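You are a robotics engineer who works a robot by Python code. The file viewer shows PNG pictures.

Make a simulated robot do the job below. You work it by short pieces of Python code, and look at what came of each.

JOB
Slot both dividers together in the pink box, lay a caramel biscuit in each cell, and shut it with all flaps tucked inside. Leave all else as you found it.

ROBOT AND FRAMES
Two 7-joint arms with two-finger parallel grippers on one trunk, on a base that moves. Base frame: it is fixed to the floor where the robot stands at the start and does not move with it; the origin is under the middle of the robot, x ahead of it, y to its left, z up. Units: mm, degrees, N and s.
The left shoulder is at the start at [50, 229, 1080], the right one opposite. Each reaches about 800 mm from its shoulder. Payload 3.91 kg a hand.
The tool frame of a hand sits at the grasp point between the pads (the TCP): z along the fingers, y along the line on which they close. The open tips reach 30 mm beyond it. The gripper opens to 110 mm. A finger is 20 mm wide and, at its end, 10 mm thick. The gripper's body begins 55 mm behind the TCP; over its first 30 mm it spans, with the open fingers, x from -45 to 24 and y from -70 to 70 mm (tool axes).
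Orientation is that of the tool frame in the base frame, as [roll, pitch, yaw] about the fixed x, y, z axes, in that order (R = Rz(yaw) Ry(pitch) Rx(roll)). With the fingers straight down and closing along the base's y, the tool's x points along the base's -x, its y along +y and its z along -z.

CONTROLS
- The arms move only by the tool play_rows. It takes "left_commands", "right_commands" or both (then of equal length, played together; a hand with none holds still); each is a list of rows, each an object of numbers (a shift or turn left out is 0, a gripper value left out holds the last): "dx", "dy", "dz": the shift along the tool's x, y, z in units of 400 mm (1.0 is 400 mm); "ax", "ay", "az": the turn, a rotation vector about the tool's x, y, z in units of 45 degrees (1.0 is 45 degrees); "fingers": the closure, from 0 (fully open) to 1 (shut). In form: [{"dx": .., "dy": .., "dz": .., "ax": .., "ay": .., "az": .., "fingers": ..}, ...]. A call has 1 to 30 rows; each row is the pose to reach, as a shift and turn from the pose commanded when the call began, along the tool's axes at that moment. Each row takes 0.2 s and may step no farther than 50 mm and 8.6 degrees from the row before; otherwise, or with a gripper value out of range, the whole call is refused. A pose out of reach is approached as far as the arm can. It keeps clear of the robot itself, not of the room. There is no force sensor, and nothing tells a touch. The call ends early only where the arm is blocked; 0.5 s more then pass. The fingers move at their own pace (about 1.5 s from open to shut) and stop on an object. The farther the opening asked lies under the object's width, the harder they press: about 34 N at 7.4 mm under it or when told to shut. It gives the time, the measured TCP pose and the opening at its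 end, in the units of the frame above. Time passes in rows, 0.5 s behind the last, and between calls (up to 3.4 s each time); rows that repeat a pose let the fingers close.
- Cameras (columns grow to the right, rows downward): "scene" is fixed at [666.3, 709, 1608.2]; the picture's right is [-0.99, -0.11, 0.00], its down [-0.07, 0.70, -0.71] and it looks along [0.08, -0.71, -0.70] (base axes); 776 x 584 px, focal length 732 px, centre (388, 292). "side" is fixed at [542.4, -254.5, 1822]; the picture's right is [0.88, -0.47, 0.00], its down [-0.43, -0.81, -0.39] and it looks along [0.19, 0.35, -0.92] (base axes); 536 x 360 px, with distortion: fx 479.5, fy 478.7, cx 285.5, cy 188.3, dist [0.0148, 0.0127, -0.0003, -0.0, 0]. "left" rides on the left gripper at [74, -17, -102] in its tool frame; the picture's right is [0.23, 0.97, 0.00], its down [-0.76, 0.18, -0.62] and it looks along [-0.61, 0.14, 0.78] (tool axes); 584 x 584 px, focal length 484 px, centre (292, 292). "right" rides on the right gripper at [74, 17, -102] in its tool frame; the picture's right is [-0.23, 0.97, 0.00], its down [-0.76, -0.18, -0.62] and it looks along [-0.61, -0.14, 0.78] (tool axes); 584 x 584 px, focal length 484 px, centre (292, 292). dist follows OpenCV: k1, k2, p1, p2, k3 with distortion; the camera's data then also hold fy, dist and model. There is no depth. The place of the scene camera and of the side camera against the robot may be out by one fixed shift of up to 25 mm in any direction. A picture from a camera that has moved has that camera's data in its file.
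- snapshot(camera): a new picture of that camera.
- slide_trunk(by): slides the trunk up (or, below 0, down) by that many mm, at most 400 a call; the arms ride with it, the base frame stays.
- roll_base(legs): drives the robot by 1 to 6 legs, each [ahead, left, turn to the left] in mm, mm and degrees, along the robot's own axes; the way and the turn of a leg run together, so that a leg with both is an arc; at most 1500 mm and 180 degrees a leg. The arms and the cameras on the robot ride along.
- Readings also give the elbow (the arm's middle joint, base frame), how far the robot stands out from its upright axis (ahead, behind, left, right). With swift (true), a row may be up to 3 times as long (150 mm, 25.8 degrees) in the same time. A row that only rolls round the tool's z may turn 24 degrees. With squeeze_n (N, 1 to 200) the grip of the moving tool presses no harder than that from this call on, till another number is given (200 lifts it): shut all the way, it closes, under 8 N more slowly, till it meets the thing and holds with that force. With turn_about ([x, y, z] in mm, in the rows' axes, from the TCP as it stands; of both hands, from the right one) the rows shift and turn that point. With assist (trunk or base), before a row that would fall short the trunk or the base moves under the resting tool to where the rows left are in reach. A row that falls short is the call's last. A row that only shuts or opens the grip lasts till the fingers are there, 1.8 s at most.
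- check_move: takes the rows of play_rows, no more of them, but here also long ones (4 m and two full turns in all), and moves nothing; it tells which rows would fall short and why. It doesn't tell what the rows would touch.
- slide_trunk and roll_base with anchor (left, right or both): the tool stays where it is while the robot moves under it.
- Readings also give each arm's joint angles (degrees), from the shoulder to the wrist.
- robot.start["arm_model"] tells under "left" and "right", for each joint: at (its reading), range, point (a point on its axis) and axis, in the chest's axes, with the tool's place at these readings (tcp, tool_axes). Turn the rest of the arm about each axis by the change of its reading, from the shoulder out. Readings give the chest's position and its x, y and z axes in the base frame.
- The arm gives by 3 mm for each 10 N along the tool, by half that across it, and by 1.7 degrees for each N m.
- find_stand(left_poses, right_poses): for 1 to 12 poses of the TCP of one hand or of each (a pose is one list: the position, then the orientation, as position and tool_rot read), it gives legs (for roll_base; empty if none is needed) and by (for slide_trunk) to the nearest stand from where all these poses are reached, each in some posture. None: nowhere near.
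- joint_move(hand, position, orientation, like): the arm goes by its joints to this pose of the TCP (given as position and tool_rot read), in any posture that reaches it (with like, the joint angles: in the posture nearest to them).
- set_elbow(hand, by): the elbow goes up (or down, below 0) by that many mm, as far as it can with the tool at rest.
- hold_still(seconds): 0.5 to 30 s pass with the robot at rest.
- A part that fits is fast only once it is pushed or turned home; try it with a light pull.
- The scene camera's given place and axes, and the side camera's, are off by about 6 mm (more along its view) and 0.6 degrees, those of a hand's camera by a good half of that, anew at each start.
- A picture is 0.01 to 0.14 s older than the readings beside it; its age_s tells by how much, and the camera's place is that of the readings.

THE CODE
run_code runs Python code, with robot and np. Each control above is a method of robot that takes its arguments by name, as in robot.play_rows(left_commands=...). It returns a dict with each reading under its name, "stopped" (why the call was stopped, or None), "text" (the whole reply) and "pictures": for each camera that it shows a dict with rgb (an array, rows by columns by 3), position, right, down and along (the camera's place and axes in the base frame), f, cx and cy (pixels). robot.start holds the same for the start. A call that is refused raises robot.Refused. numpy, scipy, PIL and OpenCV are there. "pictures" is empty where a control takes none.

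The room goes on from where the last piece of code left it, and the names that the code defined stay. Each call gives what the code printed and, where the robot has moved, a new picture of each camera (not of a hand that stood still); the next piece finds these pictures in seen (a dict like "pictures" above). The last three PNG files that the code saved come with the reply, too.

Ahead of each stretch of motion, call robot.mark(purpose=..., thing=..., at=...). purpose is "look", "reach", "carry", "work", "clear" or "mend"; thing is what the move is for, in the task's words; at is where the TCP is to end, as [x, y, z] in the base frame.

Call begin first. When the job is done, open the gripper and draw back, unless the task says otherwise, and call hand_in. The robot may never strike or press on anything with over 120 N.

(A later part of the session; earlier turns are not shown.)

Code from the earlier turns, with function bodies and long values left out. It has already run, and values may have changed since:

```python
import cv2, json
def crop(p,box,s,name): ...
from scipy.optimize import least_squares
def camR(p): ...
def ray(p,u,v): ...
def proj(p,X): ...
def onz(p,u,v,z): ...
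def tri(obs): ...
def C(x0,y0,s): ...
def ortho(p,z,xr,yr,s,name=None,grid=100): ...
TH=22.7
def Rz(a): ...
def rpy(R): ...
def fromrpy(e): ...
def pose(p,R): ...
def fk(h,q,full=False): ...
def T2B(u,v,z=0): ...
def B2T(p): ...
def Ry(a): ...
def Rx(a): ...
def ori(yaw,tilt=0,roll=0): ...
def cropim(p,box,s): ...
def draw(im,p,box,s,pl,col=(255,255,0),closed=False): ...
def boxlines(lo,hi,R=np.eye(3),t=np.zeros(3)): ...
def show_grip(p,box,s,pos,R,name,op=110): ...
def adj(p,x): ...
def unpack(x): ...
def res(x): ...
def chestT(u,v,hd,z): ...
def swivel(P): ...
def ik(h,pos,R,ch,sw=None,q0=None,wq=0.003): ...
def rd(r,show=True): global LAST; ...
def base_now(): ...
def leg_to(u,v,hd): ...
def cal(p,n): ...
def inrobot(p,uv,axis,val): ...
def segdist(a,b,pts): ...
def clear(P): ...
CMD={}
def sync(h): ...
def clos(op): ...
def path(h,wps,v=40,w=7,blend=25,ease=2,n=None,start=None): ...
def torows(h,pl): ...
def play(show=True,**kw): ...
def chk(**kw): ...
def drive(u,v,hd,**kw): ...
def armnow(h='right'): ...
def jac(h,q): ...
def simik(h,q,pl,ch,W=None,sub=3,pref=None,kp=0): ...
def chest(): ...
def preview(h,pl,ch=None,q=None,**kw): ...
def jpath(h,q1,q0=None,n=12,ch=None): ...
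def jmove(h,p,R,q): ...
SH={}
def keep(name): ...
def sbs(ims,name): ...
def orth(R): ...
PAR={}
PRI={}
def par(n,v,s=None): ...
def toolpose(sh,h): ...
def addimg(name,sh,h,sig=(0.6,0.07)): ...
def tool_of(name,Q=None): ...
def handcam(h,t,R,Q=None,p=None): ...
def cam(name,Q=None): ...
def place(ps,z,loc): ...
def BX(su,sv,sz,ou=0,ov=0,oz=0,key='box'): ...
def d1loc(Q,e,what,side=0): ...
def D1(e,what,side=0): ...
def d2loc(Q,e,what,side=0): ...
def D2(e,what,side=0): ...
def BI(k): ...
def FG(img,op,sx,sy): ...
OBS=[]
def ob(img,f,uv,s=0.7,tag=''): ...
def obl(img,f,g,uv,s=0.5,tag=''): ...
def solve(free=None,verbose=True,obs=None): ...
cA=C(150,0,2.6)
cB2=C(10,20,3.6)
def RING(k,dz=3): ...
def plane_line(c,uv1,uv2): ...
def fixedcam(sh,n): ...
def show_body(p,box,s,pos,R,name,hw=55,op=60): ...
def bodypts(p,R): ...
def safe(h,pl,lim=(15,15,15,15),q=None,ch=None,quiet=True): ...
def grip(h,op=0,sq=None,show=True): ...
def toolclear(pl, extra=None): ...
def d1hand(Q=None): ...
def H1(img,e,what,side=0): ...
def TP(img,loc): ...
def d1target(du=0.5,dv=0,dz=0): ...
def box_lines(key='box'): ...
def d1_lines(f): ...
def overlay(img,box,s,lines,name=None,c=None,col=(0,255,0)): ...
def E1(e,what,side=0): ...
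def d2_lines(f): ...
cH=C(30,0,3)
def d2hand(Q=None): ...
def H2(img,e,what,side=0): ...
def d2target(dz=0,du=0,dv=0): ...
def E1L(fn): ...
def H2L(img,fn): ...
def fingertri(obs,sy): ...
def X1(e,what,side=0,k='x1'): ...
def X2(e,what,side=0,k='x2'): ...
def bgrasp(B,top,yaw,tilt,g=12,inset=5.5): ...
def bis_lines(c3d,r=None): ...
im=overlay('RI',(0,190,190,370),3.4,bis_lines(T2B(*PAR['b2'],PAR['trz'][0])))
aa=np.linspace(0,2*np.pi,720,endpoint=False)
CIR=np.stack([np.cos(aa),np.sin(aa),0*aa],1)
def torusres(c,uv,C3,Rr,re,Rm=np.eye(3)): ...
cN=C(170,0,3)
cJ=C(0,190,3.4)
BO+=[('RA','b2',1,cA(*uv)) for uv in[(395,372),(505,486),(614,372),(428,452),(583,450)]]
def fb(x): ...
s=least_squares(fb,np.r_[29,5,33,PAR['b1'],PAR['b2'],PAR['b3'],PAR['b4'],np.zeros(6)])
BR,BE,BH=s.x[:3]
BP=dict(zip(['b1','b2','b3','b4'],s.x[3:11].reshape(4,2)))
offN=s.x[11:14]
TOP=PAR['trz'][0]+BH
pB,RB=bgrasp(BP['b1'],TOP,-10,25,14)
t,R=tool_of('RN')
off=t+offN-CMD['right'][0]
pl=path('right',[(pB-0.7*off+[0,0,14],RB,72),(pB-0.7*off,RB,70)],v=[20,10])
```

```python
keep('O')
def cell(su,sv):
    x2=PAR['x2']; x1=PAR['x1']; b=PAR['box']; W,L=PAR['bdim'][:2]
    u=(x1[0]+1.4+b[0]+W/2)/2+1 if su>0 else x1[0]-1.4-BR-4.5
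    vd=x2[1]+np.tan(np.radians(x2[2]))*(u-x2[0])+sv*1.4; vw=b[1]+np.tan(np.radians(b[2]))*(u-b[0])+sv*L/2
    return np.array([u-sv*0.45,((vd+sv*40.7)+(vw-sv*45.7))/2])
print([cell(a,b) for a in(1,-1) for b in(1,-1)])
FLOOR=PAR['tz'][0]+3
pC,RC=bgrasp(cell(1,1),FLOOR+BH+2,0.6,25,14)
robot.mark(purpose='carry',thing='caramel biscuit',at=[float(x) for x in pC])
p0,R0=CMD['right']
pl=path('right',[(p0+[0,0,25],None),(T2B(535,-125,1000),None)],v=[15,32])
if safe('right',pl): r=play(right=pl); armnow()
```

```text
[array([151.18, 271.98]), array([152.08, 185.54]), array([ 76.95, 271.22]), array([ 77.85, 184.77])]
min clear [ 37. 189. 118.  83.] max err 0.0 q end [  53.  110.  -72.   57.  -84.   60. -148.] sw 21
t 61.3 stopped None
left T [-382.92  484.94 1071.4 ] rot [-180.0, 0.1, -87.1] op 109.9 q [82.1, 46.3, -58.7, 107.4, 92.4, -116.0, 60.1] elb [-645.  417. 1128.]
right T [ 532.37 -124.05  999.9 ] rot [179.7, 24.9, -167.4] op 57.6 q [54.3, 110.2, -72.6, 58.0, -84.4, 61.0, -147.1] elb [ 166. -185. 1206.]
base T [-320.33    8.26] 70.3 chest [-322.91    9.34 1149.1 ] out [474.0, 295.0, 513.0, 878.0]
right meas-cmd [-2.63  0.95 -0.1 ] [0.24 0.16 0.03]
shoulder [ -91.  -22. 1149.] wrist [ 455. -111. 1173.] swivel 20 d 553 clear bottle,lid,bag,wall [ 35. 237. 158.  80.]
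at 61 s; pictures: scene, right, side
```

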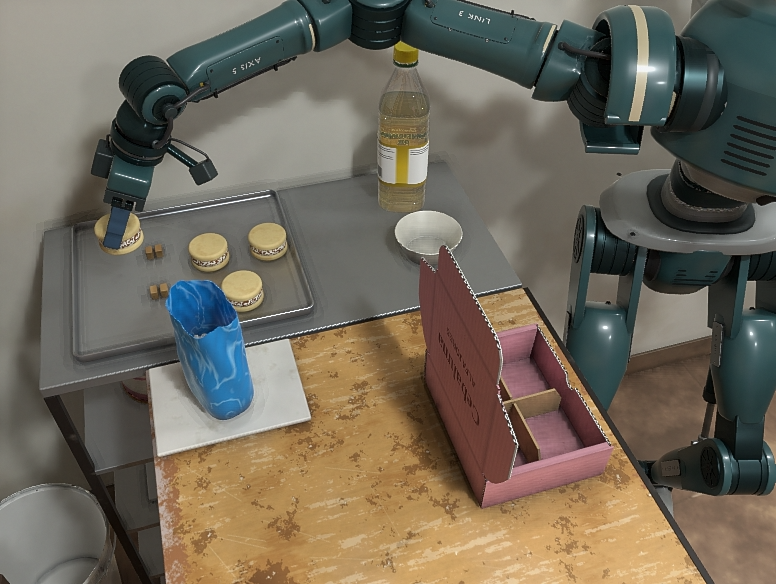

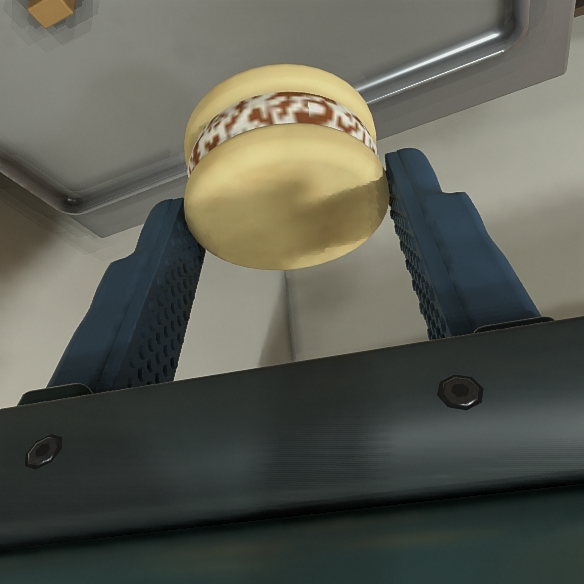

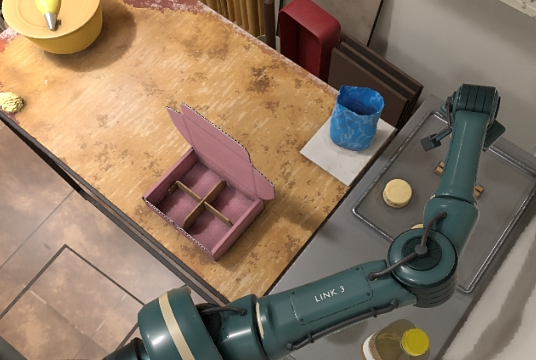

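```python
def bispts(tilt,g=14):
    p,R=bgrasp((0,0),BH,0,tilt,g); return [R.T@(T2B(BR*np.cos(a),BR*np.sin(a),z)-p) for a in np.arange(0,6.28,.785) for z in(0,BH)]
def go(pl,extra=None,lim=(15,15,15,15),tl=(5,15,15),**kw):
    ok=safe('right',pl,lim); tc=toolclear(pl,extra); print('tool clear',tc.min(0).round(0),len(pl))
    rr=robot.check_move(right_commands=torows('right',pl[:30])); 
    if ok and (tc[:,:3].min(0)>=tl).all() and 'every row is in reach' in rr['text']:
        r=play(right=pl,**kw); armnow(); return r
    print('NOT RUN',rr['text'])
pH=pC+[0,0,60]+Rz(TH)@[-1,0,0]
pl=path('right',[(T2B(440,-20,1130),ori(-5,25)),(T2B(310,170,1182),RC),(T2B(125,268,1182),RC),(T2B(118,272,1090),RC),(T2B(130,272,1000),RC),(pH,RC)],v=[42,45,45,42,40,24])
r=go(pl,bispts(25))
```

```text
min clear [ 35.  81. 159.  61.] max err 0.0 q end [-38. 140.  17. 122. -92.  61. -48.] sw 48
tool clear [ 10.  34. 260. 905.] 23
t 66.4 stopped None
left T [-383.01  484.97 1071.4 ] rot [-180.0, 0.1, -87.1] op 109.9 q [82.2, 46.3, -58.6, 107.3, 92.5, -116.1, 60.1] elb [-647.  419. 1125.]
right T [139.43 272.94 953.9 ] rot [179.9, 24.9, -156.8] op 57.6 q [-40.9, 134.4, 23.4, 121.9, -95.4, 67.4, -48.0] elb [ 167.   56. 1304.]
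base T [-320.33    8.26] 70.3 chest [-323.15    9.54 1147.6 ] out [474.0, 295.0, 513.0, 519.0]
right meas-cmd [-1.64  1.05 -1.12] [ 0.04  0.13 -0.06]
shoulder [ -91.  -21. 1148.] wrist [  59.  273. 1126.] swivel 41 d 331 clear bottle,lid,bag,wall [211.  78. 297. 323.]
at 66 s; pictures: scene, right, side
```

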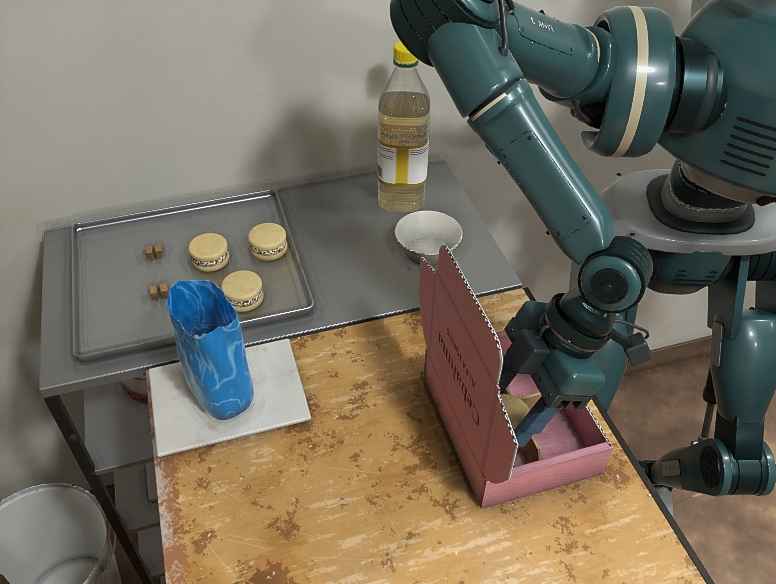

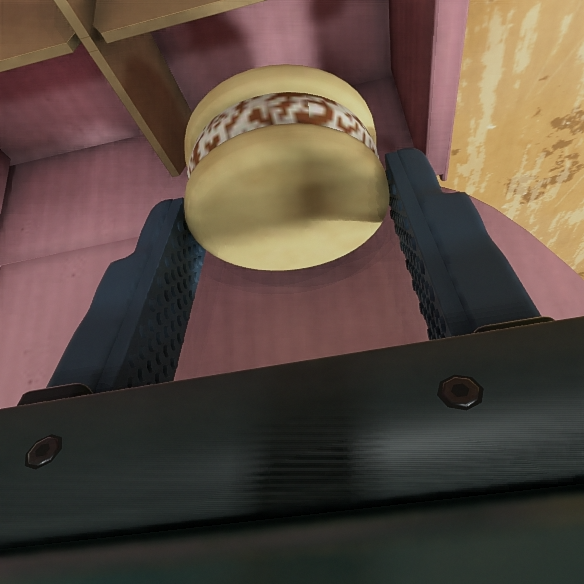

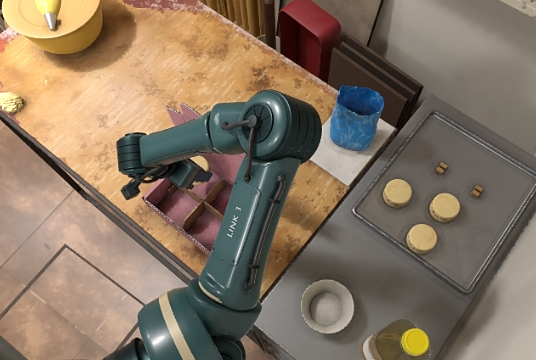

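```python
keep('P'); addimg('RP',SH['P'],'right')
overlay('RP',(0,0,480,240),2.5,box_lines()+d1_lines(X1)+d2_lines(X2),'a.png'); crop(seen['right'],(0,0,480,240),2.5,'b.png')
t,R=tool_of('RP'); print(B2T(t),B2T(pH))
```

```text
[139.52 273.15 954.46] [141.06 271.89 955.02]
at 66 s; pictures: a.png, b.png
```

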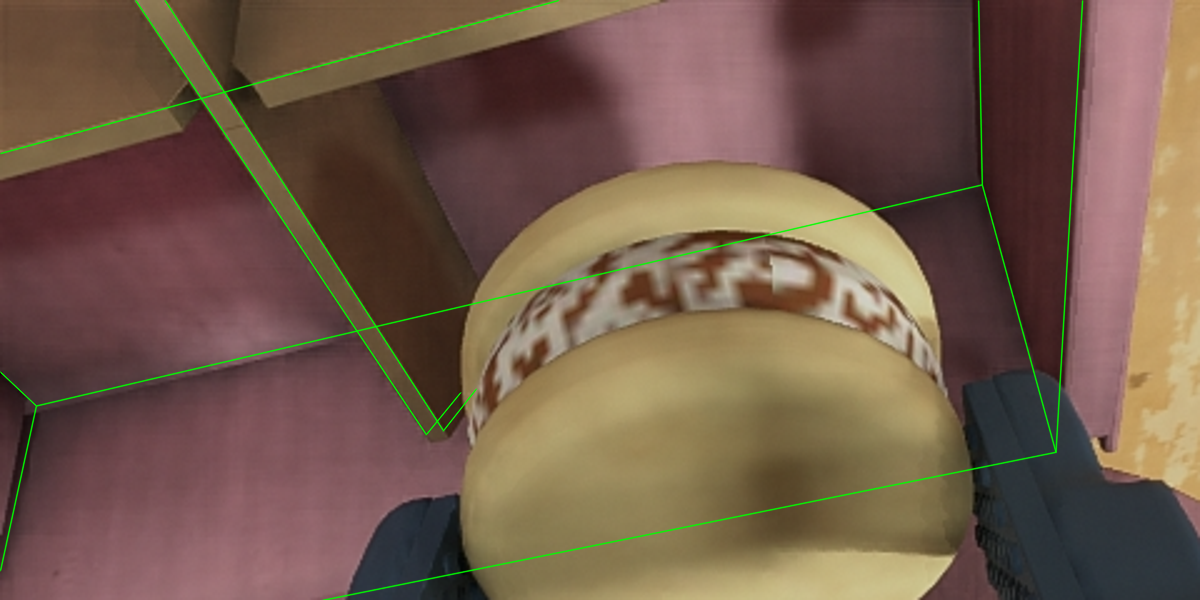

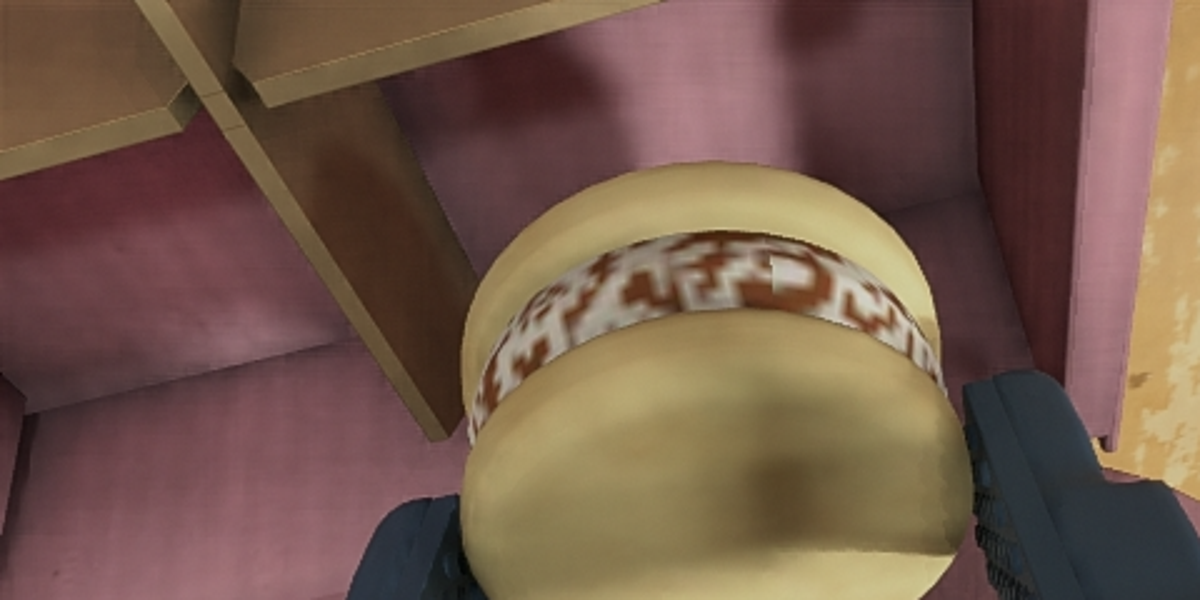

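```python
cP=C(0,0,2.5)
def posefit(img,obs_):
    global OBS
    old=OBS; OBS=[]; 
    for o in obs_:
        (obl if len(o)==3 else ob)(img,*o)
    o2=OBS; OBS=old; PRI['pose_'+img]=(np.zeros(6),np.array([1,1,1,.1,.1,.1])); solve(['pose_'+img],obs=o2)
    t,R=tool_of(img); return t,R
t,R=posefit('RP',[(X2(0,'slot'),cP(221,110)),(X2(-1,'cham'),cP(439,439)),(X1(1,'cham',1),X1(-1,'cham',1),cP(0,152)),(X1(1,'cham',-1),X1(-1,'cham',-1),cP(0,180)),(X1(1,'cham',1),X1(-1,'cham',1),cP(548,0)),(X1(1,'cham',-1),X1(-1,'cham',-1),cP(668,0)),(BX(1,1,1),BX(1,-1,1),cP(40,410)),(BX(1,1,1),BX(1,-1,1),cP(890,212)),(X2(1,'cham'),X2(-1,'cham'),cP(149,0))])
off=t-CMD['right'][0]; print('true-cmd',Rz(-TH)@off)
pF=pC-off
pl=path('right',[(pF+[0,0,48],RC),(pF+[0,0,10],RC),(pF,RC)],v=[12,16,7])
r=go(pl,bispts(25),tl=(3,15,15))
```

```text
cost 5.6
  resid 5 RP  [267.2   0. ] [-1.12]
true-cmd [-2.63  1.1  -1.04]
min clear [210.  49. 273. 321.] max err 0.0 q end [ -51.  136.   22.  120. -104.   62.  -42.] sw 44
tool clear [  6. 265. 420. 846.] 7
t 68.2 stopped None
left T [-383.11  485.01 1071.3 ] rot [-180.0, 0.1, -87.1] op 109.9 q [82.1, 46.3, -58.7, 107.4, 92.4, -116.0, 60.1] elb [-644.  418. 1127.]
right T [141.93 270.37 895.2 ] rot [179.9, 24.9, -156.8] op 57.6 q [-51.2, 135.4, 22.6, 120.0, -104.1, 62.4, -41.3] elb [ 174.   84. 1277.]
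base T [-320.33    8.26] 70.3 chest [-322.46    8.6  1148.8 ] out [474.0, 295.0, 513.0, 515.0]
right meas-cmd [-2.76 -0.42 -0.87] [ 0.04  0.13 -0.06]
shoulder [ -90.  -22. 1149.] wrist [  64.  270. 1068.] swivel 43 d 340 clear bottle,lid,bag,wall [214.  49. 272. 350.]
at 68 s; pictures: scene, right, side
```

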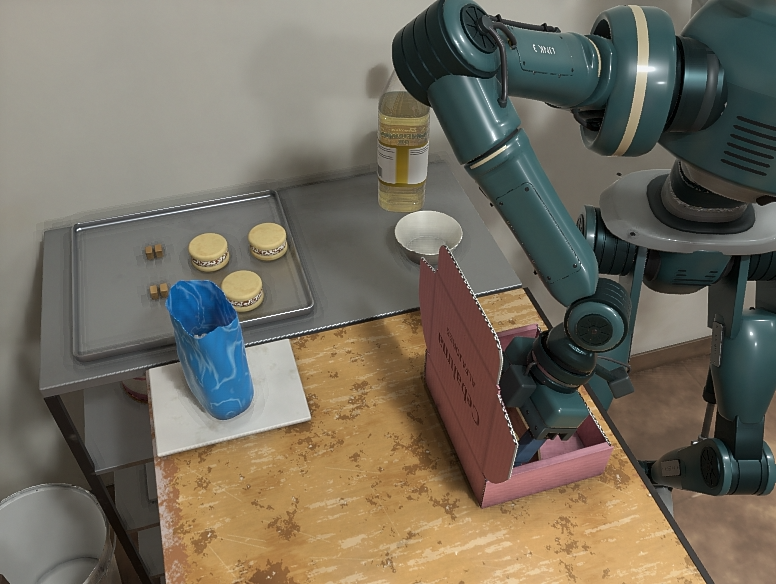

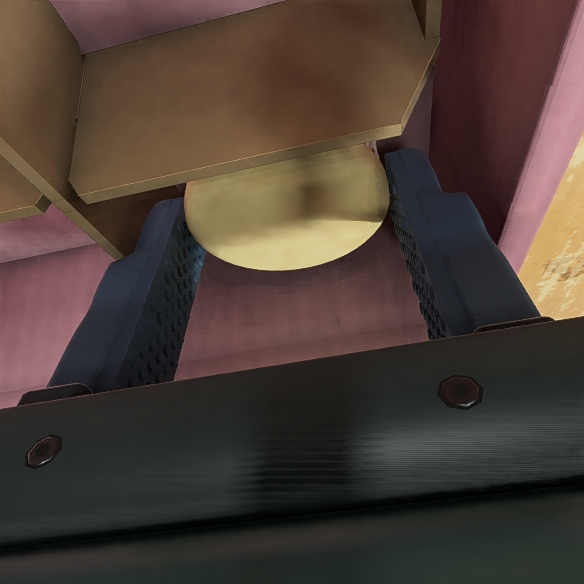

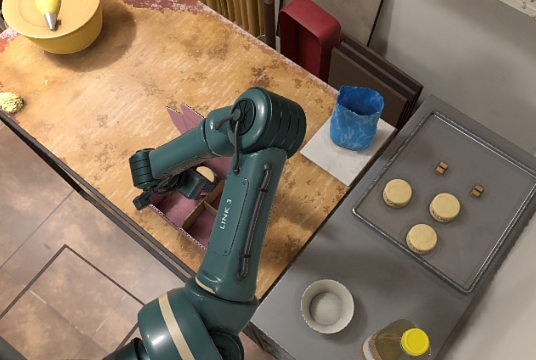

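```python
keep('Q')
robot.mark(purpose='clear',thing='caramel biscuit',at=[float(x) for x in T2B(125,270,1000)])
r=grip('right',61.8,show=False); print(r['right_opening'])
p0,R0=CMD['right']
pl=path('right',[(p0+[0,0,42],None),(T2B(122,268,1010),ori(0,20),66)],v=[18,36])
r=go(pl,tl=(3,15,15))
pB,RB=bgrasp(BP['b2'],TOP,-12,18,13.5)
pl=path('right',[(T2B(120,255,1160),ori(0,18),76),(T2B(310,140,1165),ori(-3,18)),(T2B(420,-70,1090),RB),(pB+[0,0,45]+Rz(TH)@[-5,0,0],RB),(pB,RB)],v=[44,45,45,40,20])
preview('right',pl); print(toolclear(pl).min(0))
```

```text
62.2
min clear [202.  50. 273. 288.] max err 0.0 q end [-32. 131.  27. 123. -84.  73. -55.] sw 35
tool clear [ 29. 277. 418. 873.] 7
t 71.6 stopped None
left T [-383.05  484.88 1071.4 ] rot [-180.0, 0.1, -87.1] op 109.9 q [82.1, 46.3, -58.7, 107.4, 92.4, -116.0, 60.1] elb [-644.  418. 1127.]
right T [ 121.04  267.84 1010.1 ] rot [-179.9, 20.0, -157.3] op 66.8 q [-32.0, 131.9, 26.7, 122.6, -83.4, 72.8, -55.1] elb [ 164.   21. 1321.]
base T [-320.33    8.26] 70.3 chest [-322.4     8.47 1148.8 ] out [474.0, 295.0, 513.0, 528.0]
right meas-cmd [-0.96 -0.16  0.1 ] [-0.09 -0.04 -0.03]
shoulder [ -90.  -22. 1149.] wrist [  56.  269. 1189.] swivel 36 d 328 clear bottle,lid,bag,wall [203. 114. 314. 290.]
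[ 122.  267. 1021.] [-30. 131.  27. 122. -82.  74. -57.] err 0.0 sw 35 d 329 [ 165.   15. 1322.] [201. 119. 317. 283.]
[ 121.  264. 1053.] [-26. 131.  28. 121. -78.  78. -60.] err 0.0 sw 33 d 333 [ 162.   -1. 1329.] [198. 141. 326. 267.]
[ 121.  261. 1096.] [-20. 130.  30. 119. -72.  84. -64.] err 0.0 sw 31 d 344 [ 157.  -17. 1337.] [194. 174. 339. 251.]
[ 123.  255. 1137.] [-16. 130.  32. 116. -68.  89. -69.] err 0.0 sw 29 d 359 [ 152.  -31. 1344.] [191. 202. 350. 237.]
[ 142.  242. 1158.] [-12. 127.  31. 113. -68.  93. -73.] err 0.0 sw 25 d 369 [ 156.  -50. 1337.] [182. 207. 347. 218.]
[ 178.  220. 1162.] [ -7. 121.  27. 112. -72.  97. -78.] err 0.0 sw 18 d 375 [ 168.  -75. 1313.] [163. 196. 330. 193.]
[ 216.  197. 1163.] [ -2. 115.  22. 110. -78. 101. -84.] err 0.0 sw 10 d 384 [ 179.  -96. 1285.] [141. 186. 312. 172.]
[ 255.  174. 1164.] [  5. 109.  18. 106. -83. 106. -91.] err 0.0 sw 2 d 399 [ 187. -112. 1256.] [121. 181. 294. 156.]
[ 291.  150. 1163.] [ 12. 103.  14. 102. -90. 110. -98.] err 0.0 sw -7 d 416 [ 194. -121. 1226.] [ 99. 179. 275. 147.]
[ 320.  119. 1157.] [  34.   99.   -5.  100.  -96.  113. -105.] err 0.0 sw -14 d 424 [ 195. -136. 1199.] [ 76. 180. 262. 132.]
[ 340.   82. 1144.] [  49.  107.  -27.   99.  -93.  106. -109.] err 0.0 sw -7 d 426 [ 175. -170. 1214.] [ 54. 196. 265.  98.]
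[ 360.   44. 1131.] [  54.  113.  -38.   98.  -91.   99. -113.] err 0.0 sw -2 d 431 [ 155. -197. 1226.] [ 42. 209. 251.  71.]
[ 380.    7. 1117.] [  57.  117.  -46.   96.  -90.   94. -118.] err 0.0 sw 1 d 440 [ 140. -214. 1231.] [ 36. 224. 236.  54.]
[ 399.  -30. 1104.] [  60.  120.  -53.   92.  -90.   90. -123.] err 0.0 sw 4 d 453 [ 129. -226. 1232.] [ 31. 242. 226.  42.]
[ 415.  -65. 1086.] [  62.  122.  -59.   89.  -90.   85. -127.] err 0.0 sw 6 d 464 [ 121. -235. 1229.] [ 26. 258. 217.  33.]
[ 421.  -92. 1059.] [  64.  124.  -67.   88.  -90.   80. -130.] err 0.0 sw 9 d 466 [ 113. -245. 1225.] [ 21. 264. 205.  23.]
[ 421. -115. 1027.] [  67.  126.  -75.   89.  -90.   75. -132.] err 0.0 sw 12 d 465 [ 105. -254. 1220.] [ 15. 266. 192.  14.]
[ 422. -137.  995.] [  69.  127.  -82.   88.  -90.   69. -134.] err 0.0 sw 15 d 467 [  99. -260. 1213.] [  9. 265. 184.   8.]
[ 423. -160.  962.] [  71.  128.  -89.   86.  -90.   64. -136.] err 0.0 sw 18 d 473 [  96. -265. 1205.] [  2. 267. 181.   3.]
[ 424. -173.  935.] [  73.  127.  -94.   84.  -90.   60. -138.] err 0.0 sw 20 d 479 [  97. -266. 1197.] [ -5. 267. 177.   2.]
[ 426. -176.  914.] [  75.  126.  -98.   83.  -91.   57. -138.] err 0.0 sw 22 d 483 [ 102. -263. 1190.] [-13. 265. 170.   5.]
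[ 428. -176.  900.] [  76.  125. -101.   82.  -91.   55. -138.] err 0.0 sw 23 d 487 [ 106. -261. 1185.] [-18. 264. 164.   7.]
[ 428. -176.  895.] [  76.  125. -102.   82.  -91.   54. -138.] err 0.0 sw 24 d 488 [ 107. -260. 1184.] [-20. 263. 162.   8.]
[ 38.03  62.65 164.18 866.05]
at 72 s; pictures: scene, right, side
```

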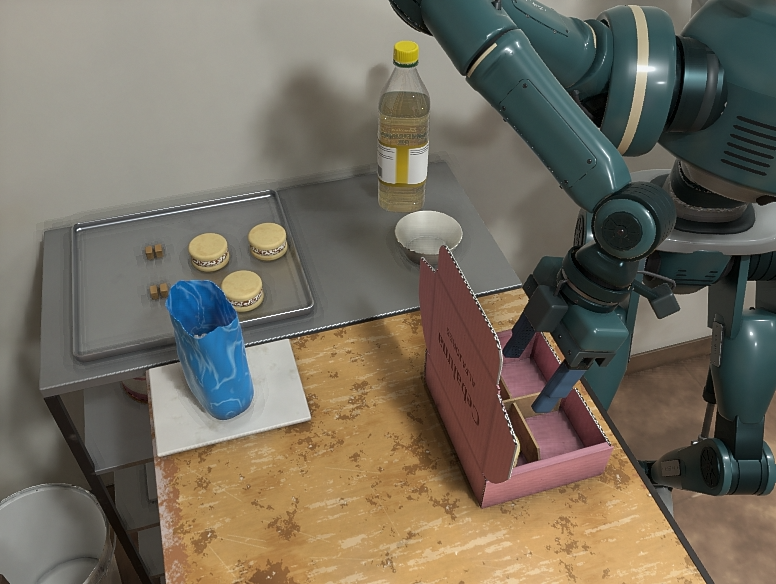

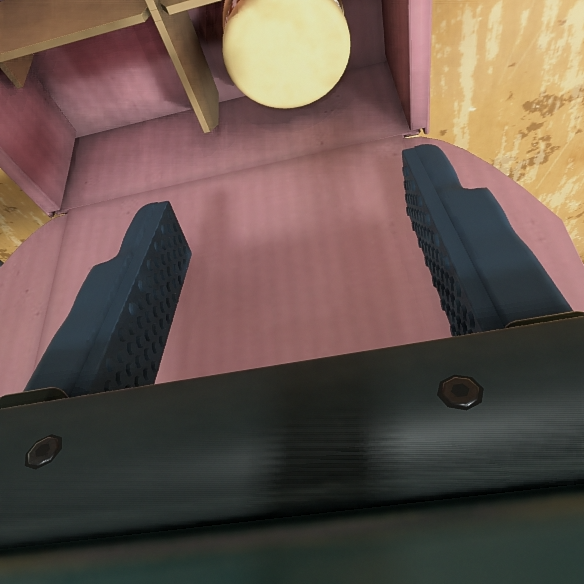

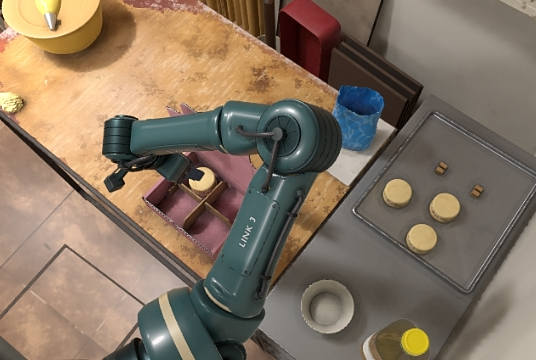

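```python
keep('R')
def jcheck(h,q0,q1,extra=None,n=24,ch=None):
    cp,cR=ch or chest(); pl=[];cl=[]
    for s in np.linspace(0,1,n+1):
        q=np.array(q0)+(np.array(q1)-q0)*s; p,R,P,_=fk(h,q,True); pl.append((cR@p+cp,cR@R,0)); cl.append(clear(P@cR.T+cp))
    P=np.array([x[0] for x in pl]); dev=segdist(P[0],P[-1],P).max()
    return np.array(cl).min(0),toolclear(pl,extra).min(0).round(0),round(dev),round(min(P[0,2],P[-1,2])-P[:,2].min())
pl=path('right',[(T2B(125,250,1170),ori(0,18),76)],v=44)
qt=simik('right',LAST['right_joint angles'],pl,chest())[-1][0]; print(qt)
for z in(1000,1060):
  for sw in(45,55,65):
    p=T2B(420,-165,z); q,e,P,s=ik('right',p,RB,chest(),sw,[40,130,-70,85,-55,50,-135])
    print(z,sw,q.round(0),round(e,1),jcheck('right',qt,q))
    pl2=path('right',[(pB,RB)],v=30,start=(p,RB,0)); safe('right',pl2,q=q)
```

```text
[-13.14 130.6   33.25 112.22 -65.13  93.35 -71.87]
1000 45 [  39.  133.  -82.   86.  -63.   49. -144.] 0.0 (array([ 99., 177., 187.,  49.]), array([ 33.,  24., 165., 971.]), 99, 0)
min clear [ 57. 259. 162.  50.] max err 0.0 q end [  43.  122.  -96.   82.  -65.   36. -143.] sw 52
1000 55 [  30.  134.  -82.   86.  -53.   43. -149.] 0.0 (array([123., 160., 171.,  74.]), array([ 20.,  17., 165., 971.]), 95, 0)
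min clear [ 80. 256. 162.  74.] max err 0.0 q end [  32.  121.  -93.   82.  -54.   31. -149.] sw 61
1000 65 [  20.  134.  -83.   86.  -40.   38. -157.] 0.0 (array([141., 142., 153., 102.]), array([  9.,  23., 165., 971.]), 96, 0)
min clear [100. 250. 162. 102.] max err 0.0 q end [  21.  121.  -91.   82.  -41.   26. -156.] sw 69
1060 45 [  35.  137.  -76.   84.  -57.   55. -149.] 0.0 (array([124., 189., 223.,  57.]), array([  34.,   50.,  169., 1031.]), 92, 0)
min clear [ 65. 258. 162.  56.] max err 0.0 q end [  39.  121.  -95.   82.  -62.   34. -145.] sw 55
1060 55 [  27.  139.  -77.   84.  -47.   50. -154.] 0.0 (array([143., 173., 206.,  82.]), array([  23.,   32.,  169., 1031.]), 90, 0)
min clear [ 86. 255. 162.  81.] max err 0.0 q end [  29.  121.  -93.   82.  -50.   29. -151.] sw 63
1060 65 [  18.  140.  -79.   84.  -35.   45. -161.] 0.0 (array([159., 155., 187., 110.]), array([   8.,   28.,  169., 1031.]), 93, 0)
min clear [106. 248. 162. 108.] max err 0.0 q end [  19.  121.  -90.   82.  -37.   26. -159.] sw 71
at 72 s; pictures: none, as the robot has not moved
```

```python
def to_biscuit(k,yaw,tilt,g,top,sw=47,zh=1050):
    global pB,RB
    pB,RB=bgrasp(BP[k],TOP,yaw,tilt,g)
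    robot.mark(purpose='reach',thing='caramel biscuit',at=[float(x) for x in pB])
    if top is not None:
        r=go(path('right',top,v=44),show=False)
        if r is None or r['stopped']: return
    ph=pB.copy(); ph[2]=zh; ph+=Rz(TH)@[-8,8,0]
    q,e,P,s=ik('right',ph,RB,chest(),sw,[40,130,-70,85,-55,50,-135]); jc=jcheck('right',LAST['right_joint angles'],q); print(q.round(0),e,s,jc)
    pl2=path('right',[(pB,RB)],v=30,start=(ph,RB,0))
    if e>1 or jc[0].min()<25 or jc[1][:3].min()<25 or not safe('right',pl2,(25,25,25,25),q=q): print('NOT RUN'); return
    r=jmove('right',ph,RB,q)
    if r['stopped']: return
    return go(path('right',[(pB+[0,0,42]+Rz(TH)@[-3,0,0],RB,74)],v=36),lim=(25,25,25,25))
r=to_biscuit('b2',-12,18,13.5,[(T2B(125,250,1180),ori(0,18),76)])
```

```text
min clear [190. 119. 317. 228.] max err 0.0 q end [-13. 131.  34. 111. -64.  94. -73.] sw 28
tool clear [ 45. 294. 409. 992.] 6
shoulder [ -90.  -22. 1148.] wrist [  64.  249. 1361.] swivel 27 d 378 clear bottle,lid,bag,wall [190. 227. 360. 228.]
[  34.  137.  -77.   84.  -56.   53. -150.] 8.572931660879568e-05 46.95715944782066 (array([124., 191., 217.,  60.]), array([  40.,   44.,  166., 1021.]), 94, 0)
min clear [ 68. 257. 162.  59.] max err 0.0 q end [  37.  121.  -95.   82.  -60.   33. -146.] sw 56
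t 76.9 stopped None
left T [-383.11  485.01 1071.3 ] rot [-180.0, 0.1, -87.1] op 109.9 q [82.1, 46.3, -58.7, 107.4, 92.4, -116.0, 60.1] elb [-644.  418. 1127.]
right T [ 420.91 -170.76 1050.1 ] rot [-179.9, 18.0, -169.3] op 76.4 q [35.4, 136.5, -77.1, 83.9, -57.3, 53.6, -149.2] elb [  83. -210. 1325.]
base T [-320.33    8.26] 70.3 chest [-322.46    8.6  1148.7 ] out [474.0, 295.0, 513.0, 786.0]
meas-cmd [ 0.46 -2.48  0.1 ] [-0.09 -0.02 -0.03]
min clear [ 81. 265. 180.  56.] max err 0.0 q end [  38.  126.  -90.   84.  -61.   39. -146.] sw 52
tool clear [224. 139. 164. 908.] 6
t 78.6 stopped None
left T [-383.11  485.01 1071.4 ] rot [-180.0, 0.1, -87.1] op 109.9 q [82.1, 46.3, -58.7, 107.4, 92.4, -116.0, 60.1] elb [-644.  418. 1127.]
right T [ 427.16 -175.    935.3 ] rot [180.0, 18.0, -169.3] op 76.4 q [38.3, 126.1, -90.3, 83.3, -61.3, 39.0, -145.9] elb [ 121. -210. 1281.]
base T [-320.33    8.26] 70.3 chest [-322.46    8.6  1148.7 ] out [474.0, 295.0, 513.0, 794.0]
right meas-cmd [ 1.71  1.28 -1.29] [-0. -0.  0.]
shoulder [ -90.  -22. 1149.] wrist [ 370. -164. 1116.] swivel 52 d 482 clear bottle,lid,bag,wall [ 79. 264. 179.  59.]
at 79 s; pictures: scene, right, side
```

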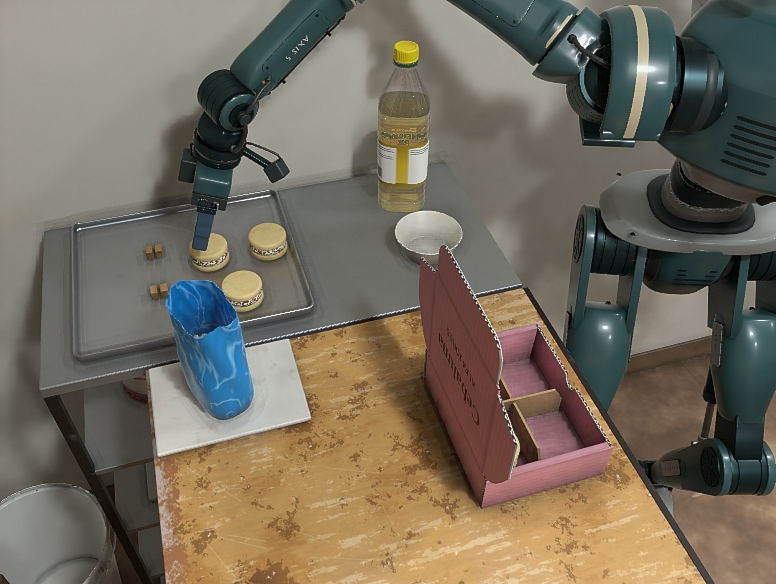

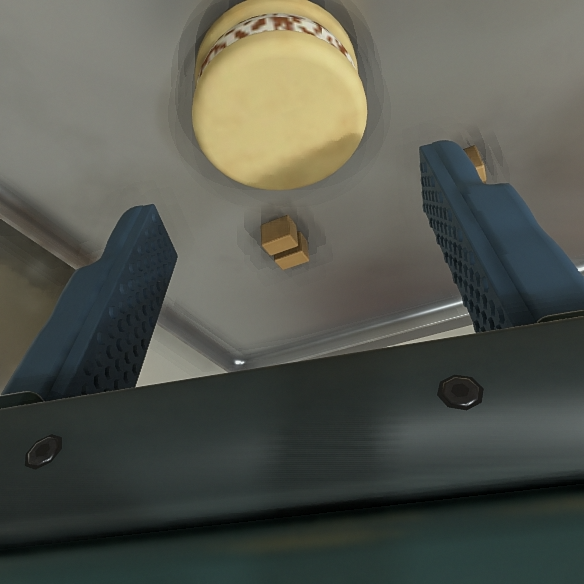

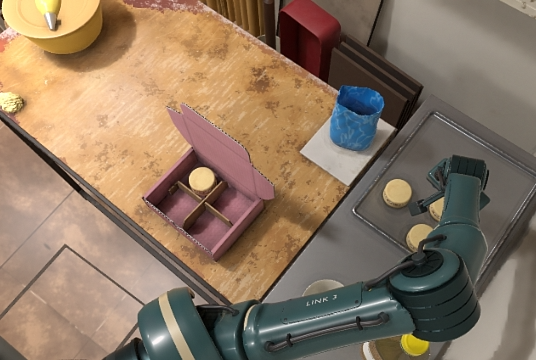

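```python
def bis_contour(rgb,seed):
    im=rgb.astype(float); m=(((im[...,0]-im[...,2])>40)&(im[...,1]>95)).astype(np.uint8)
    m=cv2.morphologyEx(m,cv2.MORPH_CLOSE,np.ones((13,13),np.uint8)); m=cv2.morphologyEx(m,cv2.MORPH_OPEN,np.ones((9,9),np.uint8))
    n,lab=cv2.connectedComponents(m); mm=(lab==lab[int(seed[1]),int(seed[0])]).astype(np.uint8)
    c=max(cv2.findContours(mm,cv2.RETR_EXTERNAL,cv2.CHAIN_APPROX_NONE)[0],key=len)[:,0,:].astype(float)+0.5
    ctr=c.mean(0); c=c+0.5*(c-ctr)/np.linalg.norm(c-ctr,axis=1)[:,None]
    return c[(c[:,1]>3)&(c[:,0]>3)&(c[:,0]<581)][::8]
def locate(k,name):
    keep(name); addimg(name,SH[name],'right'); c=cam(name); z0=PAR['trz'][0]
    cc=bis_contour(c['rgb'],proj(c,T2B(*BP[k],z0+BH))[0])
    def f(x): return np.array([min(torusres(c,uv,T2B(x[0],x[1],z0+x[2]+BH-BE),BR,BE),torusres(c,uv,T2B(x[0],x[1],z0+x[2]+BE),BR,BE))/0.3 for uv in cc]+[x[2]/0.7])
    s=least_squares(f,np.r_[BP[k],0],loss='soft_l1'); t,R=tool_of(name)
    off=t-CMD['right'][0]-Rz(TH)@np.r_[s.x[:2]-BP[k],s.x[2]]
    print('biscuit at',s.x,'model',BP[k],'n',len(cc),'median res',np.median(np.abs(s.fun))*0.3,'true-cmd',Rz(-TH)@off); return off
def take(k,name):
    off=locate(k,name)
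    if np.abs(off).max()>4: print('NOT RUN'); return
    r=go(path('right',[(pB-off+[0,0,14],RB,71),(pB-off,RB,69)],v=[20,10]),show=False)
    if r is None or r['stopped']: return
    r=grip('right',0,6,show=False); print('opening',r['right_opening']); return r
r=take('b2','S')
if r and 56<r['right_opening']<59:
    pC,RC=bgrasp(cell(1,-1),FLOOR+BH+0.6,0.6,18,13.5)
    robot.mark(purpose='carry',thing='caramel biscuit',at=[float(x) for x in pC])
    pH=pC+[0,0,60]+Rz(TH)@[-1,0,0]; p0,R0=CMD['right']
    pl=path('right',[(p0+[0,0,28],None),(T2B(425,-140,1030),None),(T2B(385,0,1140),ori(-5,18)),(T2B(300,150,1182),RC),(T2B(128,205,1182),RC),(T2B(120,196,1090),RC),(T2B(132,187,1000),RC),(pH,RC)],v=[16,38,44,45,45,42,40,24])
    r=go(pl,bispts(18,13.5))
```

```text
biscuit at [ 433.49 -177.2     0.29] model [ 433.59 -177.37] n 58 median res 0.13885535191999487 true-cmd [ 1.43  0.38 -0.98]
min clear [ 66. 259. 163.  60.] max err 0.0 q end [  39.  122.  -95.   82.  -62.   34. -145.] sw 55
tool clear [225. 142. 164. 867.] 5
shoulder [ -90.  -22. 1149.] wrist [ 370. -165. 1077.] swivel 55 d 487 clear bottle,lid,bag,wall [ 66. 259. 164.  65.]
opening 57.6
min clear [ 67.  60. 164.  61.] max err 0.0 q end [-19. 145.  -9. 134. -89.  42. -54.] sw 61
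tool clear [  9.  47. 165. 849.] 26
t 87.3 stopped None
left T [-383.11  485.01 1071.4 ] rot [-180.0, 0.1, -87.1] op 109.9 q [82.1, 46.3, -58.7, 107.4, 92.4, -116.0, 60.1] elb [-644.  418. 1127.]
right T [145.36 183.74 954.4 ] rot [179.8, 17.8, -156.9] op 57.6 q [-16.2, 123.8, -1.4, 134.6, -96.2, 62.7, -55.4] elb [ 174.  -42. 1309.]
base T [-320.33    8.26] 70.3 chest [-322.46    8.6  1148.9 ] out [474.0, 295.0, 513.0, 562.0]
right meas-cmd [-0.46 -1.75  0.07] [ 0.1   0.26 -0.14]
shoulder [ -90.  -22. 1149.] wrist [  88.  183. 1136.] swivel 38 d 272 clear bottle,lid,bag,wall [174.  59. 285. 221.]
at 87 s; pictures: scene, right, side
```

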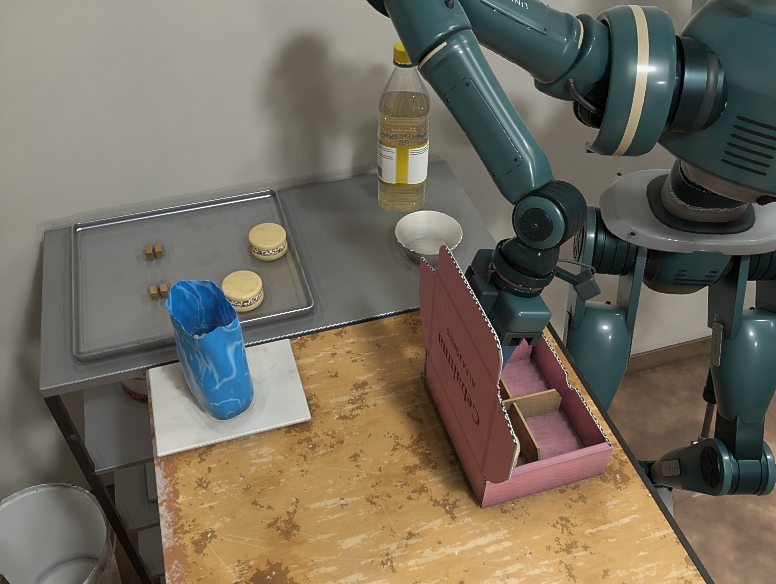

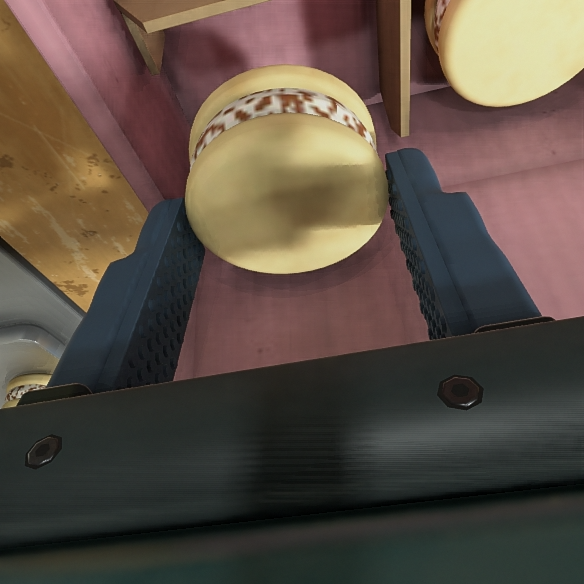

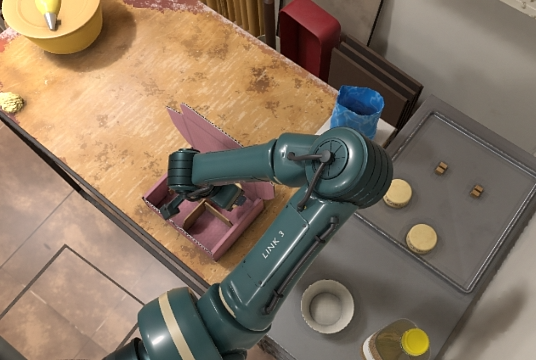

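```python
keep('T'); addimg('RT',SH['T'],'right')
overlay('RT',(0,0,480,240),2.5,box_lines()+d1_lines(X1)+d2_lines(X2),'a.png'); crop(seen['right'],(0,0,480,240),2.5,'b.png')
t,R=tool_of('RT'); print(B2T(t),B2T(pH))
```

```text
[145.99 184.22 955.16] [145.82 185.49 954.33]
at 87 s; pictures: a.png, b.png
```

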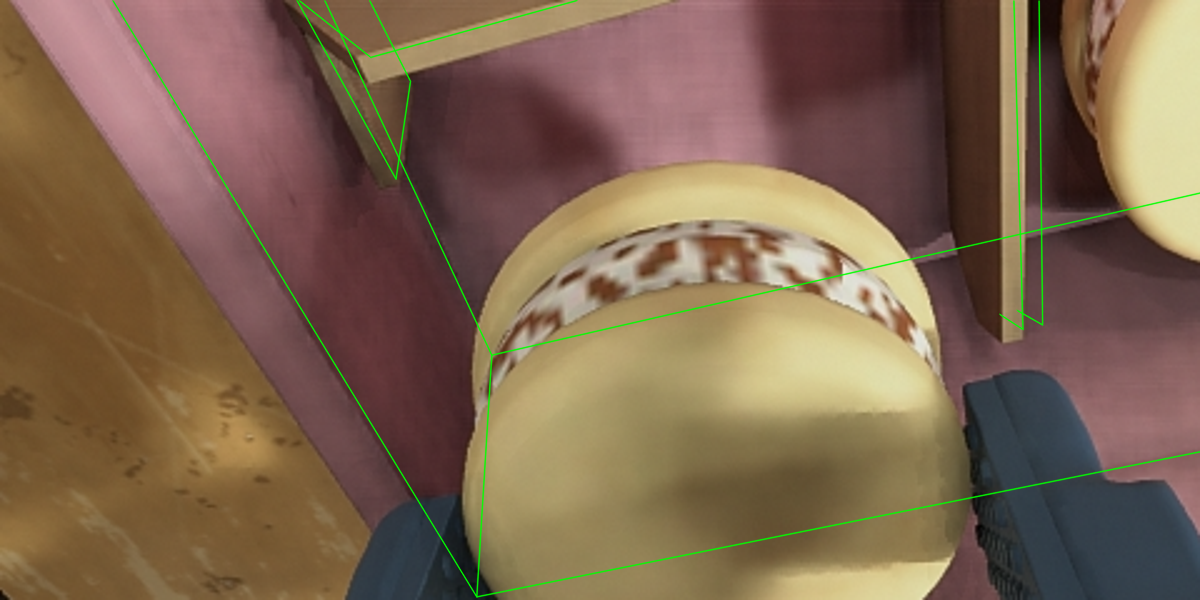

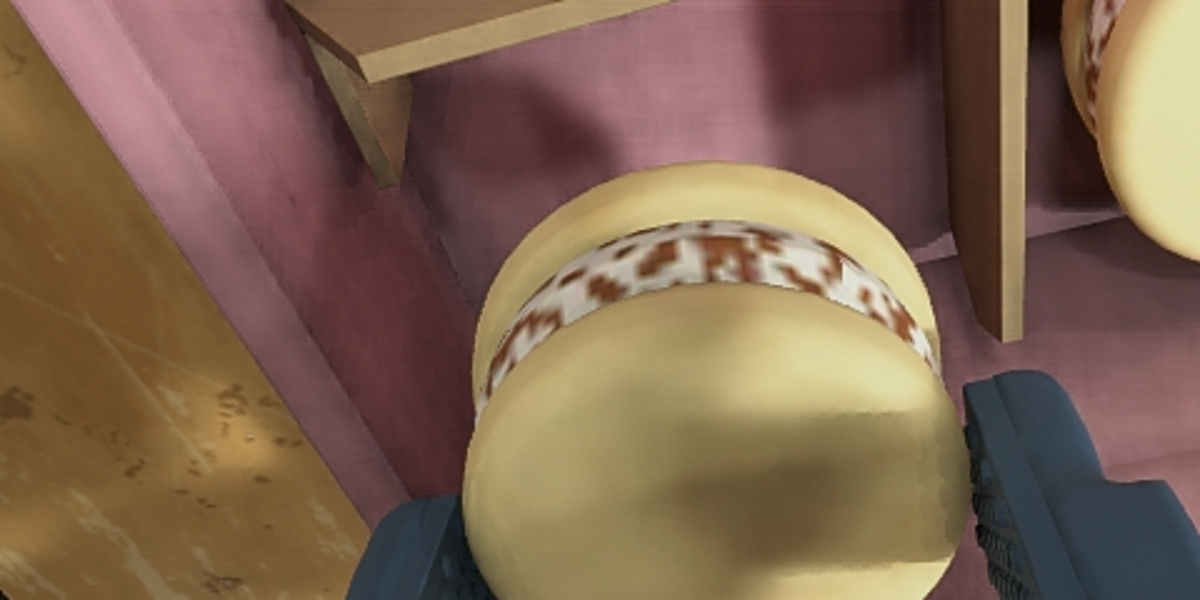

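```python
def fit_local(img,obs_,free):
    global OBS
    old=OBS; OBS=[]
    for o in obs_: (obl if len(o)==3 else ob)(img,*o)
    o2=OBS; OBS=old; PRI['pose_'+img]=(np.zeros(6),np.array([.8,.8,.8,.1,.1,.1]))
    for k in free: PRI[k]=(PAR[k].copy(),np.array([.6,1,1.5 if k=='x2' else .5]))
    solve(['pose_'+img]+free,obs=o2); return tool_of(img)
def WT(su,sv): return BX(su,sv,2,ov=0.8)
def WF(su,sv): return BX(su,sv,1,ov=-0.6)
t,R=fit_local('RT',[(X2(-1,'cham'),cP(1012,341)),(X2(1,'cham'),X2(-1,'cham'),cP(1014,0)),(X1(-1,'cham'),cP(363,69)),(X1(-1,'tipT'),cP(389,186)),(X1(1,'cham',1),X1(-1,'cham',1),cP(560,0)),(X1(1,'cham',-1),X1(-1,'cham',-1),cP(678,0)),
  (BX(1,1,1),BX(1,-1,1),cP(920,262)),(BX(1,1,1),BX(1,-1,1),cP(1120,217)),(WF(1,-1),WF(-1,-1),cP(470,300)),(WT(1,-1),WT(-1,-1),cP(412,498)),(WT(1,-1),WT(-1,-1),cP(103,0))],['x1','x2'])
off=t-CMD['right'][0]; print('true-cmd',Rz(-TH)@off, cell(1,-1))
pC,RC=bgrasp(cell(1,-1)+[0,-0.4],FLOOR+BH+0.8,0.4,18,13.5)
pF=pC-off
r=go(path('right',[(pF+[0,0,48],RC),(pF+[0,0,10],RC),(pF,RC)],v=[12,16,7]),bispts(18,13.5),tl=(3,15,15))
```

```text
cost 6.1
x1 [112.51 226.27  90.33] +- [0.33 0.21 0.25]
x2 [113.44 226.77  -1.06] +- [0.33 0.41 0.35]
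true-cmd [-0.92 -1.34  0.66] [152.2  184.35]
min clear [175.  31. 255. 225.] max err 0.0 q end [ -33.  123.    2.  132. -108.   58.  -47.] sw 41
tool clear [  7. 230. 335. 843.] 7
t 88.9 stopped None
left T [-383.15  484.92 1071.5 ] rot [-180.0, 0.1, -87.1] op 109.9 q [82.1, 46.3, -58.7, 107.4, 92.4, -116.0, 60.1] elb [-644.  418. 1127.]
right T [148.09 184.55 894.4 ] rot [179.8, 18.0, -156.8] op 57.6 q [-32.1, 122.1, 2.3, 132.3, -108.2, 58.6, -47.1] elb [ 193.  -14. 1279.]
base T [-320.33    8.26] 70.3 chest [-322.5     8.51 1149.  ] out [474.0, 295.0, 513.0, 566.0]
right meas-cmd [ 0.23 -0.7   0.53] [0.17 0.07 0.16]
shoulder [ -90.  -22. 1149.] wrist [  90.  184. 1076.] swivel 40 d 283 clear bottle,lid,bag,wall [180.  31. 255. 255.]
at 89 s; pictures: scene, right, side
```

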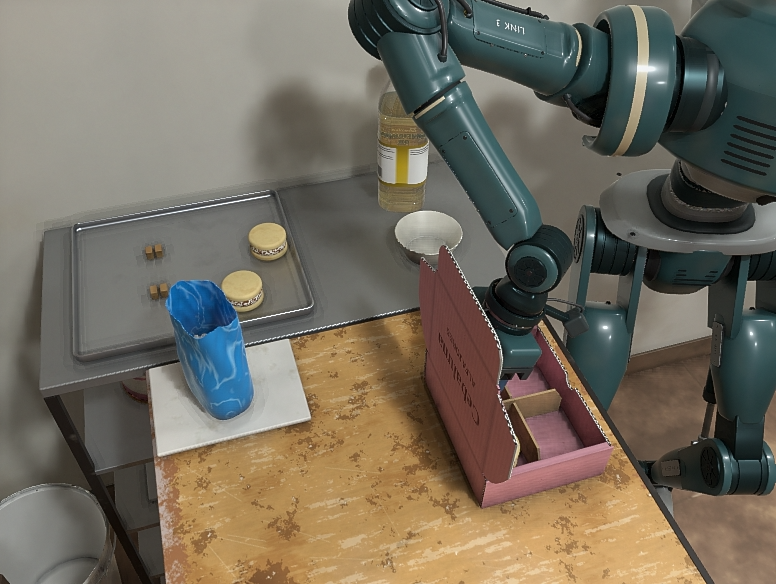

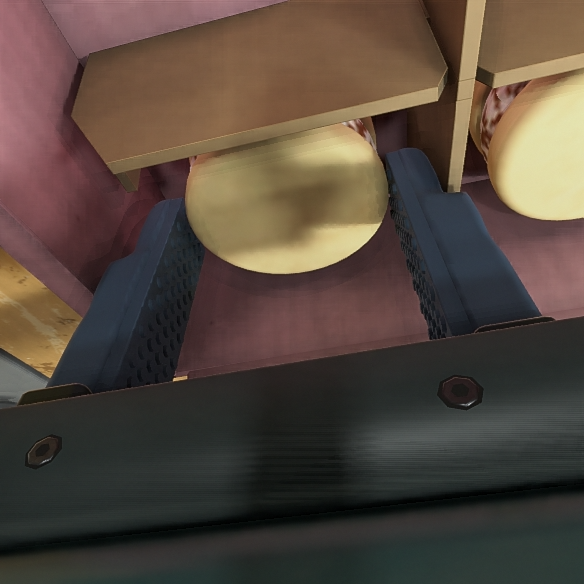

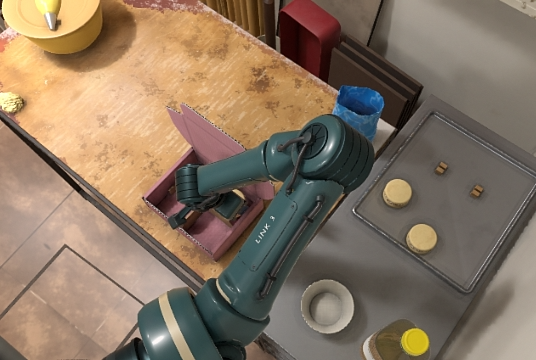

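```python
keep('U')
robot.mark(purpose='clear',thing='caramel biscuit',at=[float(x) for x in T2B(125,200,1050)])
r=grip('right',61.4,show=False); print(r['right_opening'])
p0,R0=CMD['right']; sv=Rz(TH)@np.array([0,1.2,0])
pl=path('right',[(p0+sv+[0,0,6],None),(p0+sv+[0,0,42],None),(T2B(128,200,1010),ori(0,16),66),(T2B(122,225,1180),ori(0,14),76)],v=[8,18,38,44])
r=go(pl,tl=(3,15,15),show=False)
if r and not r['stopped']: r=to_biscuit('b4',-5,10,14,None,sw=47,zh=1080)
```

```text
61.4
min clear [176.  31. 256. 194.] max err 0.0 q end [ -2. 135.  21. 114. -56.  89. -78.] sw 34
tool clear [ 17. 234. 335. 867.] 11
shoulder [ -90.  -22. 1149.] wrist [  77.  223. 1365.] swivel 33 d 368 clear bottle,lid,bag,wall [185. 241. 398. 194.]
[  25.  138.  -62.   89.  -50.   63. -148.] 9.626410725124632e-05 46.93559175931073 (array([146., 193., 221.,  90.]), array([  39.,   59.,  208., 1050.]), 60, 0)
min clear [ 99. 198.  94.  90.] max err 0.0 q end [  23.  120.  -78.   89.  -58.   38. -142.] sw 56
t 95.5 stopped None
left T [-383.11  485.01 1071.4 ] rot [-180.0, 0.1, -87.1] op 109.9 q [82.1, 46.3, -58.7, 107.4, 92.4, -116.0, 60.1] elb [-644.  418. 1127.]
right T [ 388.35  -72.37 1080.1 ] rot [-180.0, 9.7, -162.3] op 75.2 q [27.4, 137.2, -62.0, 88.4, -51.8, 64.3, -147.1] elb [  86. -183. 1345.]
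base T [-320.33    8.26] 70.3 chest [-322.46    8.6  1148.8 ] out [474.0, 295.0, 513.0, 734.0]
meas-cmd [-0.59 -0.5   0.1 ] [-0.09  0.29  0.  ]
min clear [106. 210. 118.  84.] max err 0.0 q end [  27.  125.  -76.   91.  -59.   44. -142.] sw 52
tool clear [147.  53. 198. 906.] 7
t 97.6 stopped None
left T [-383.11  485.01 1071.4 ] rot [-180.0, 0.1, -87.1] op 109.9 q [82.2, 46.3, -58.6, 107.3, 92.5, -116.1, 60.1] elb [-644.  418. 1127.]
right T [394.24 -80.58 934.5 ] rot [-179.8, 10.2, -162.3] op 75.3 q [30.4, 124.4, -76.5, 91.2, -62.2, 46.3, -140.6] elb [ 134. -186. 1290.]
base T [-320.33    8.26] 70.3 chest [-322.46    8.6  1148.4 ] out [474.0, 295.0, 513.0, 741.0]
right meas-cmd [ 0.3  -0.71 -1.24] [-0.13 -0.25 -0.04]
shoulder [ -90.  -22. 1148.] wrist [ 361.  -77. 1122.] swivel 49 d 455 clear bottle,lid,bag,wall [ 96. 210. 118.  83.]
at 98 s; pictures: scene, right, side
```

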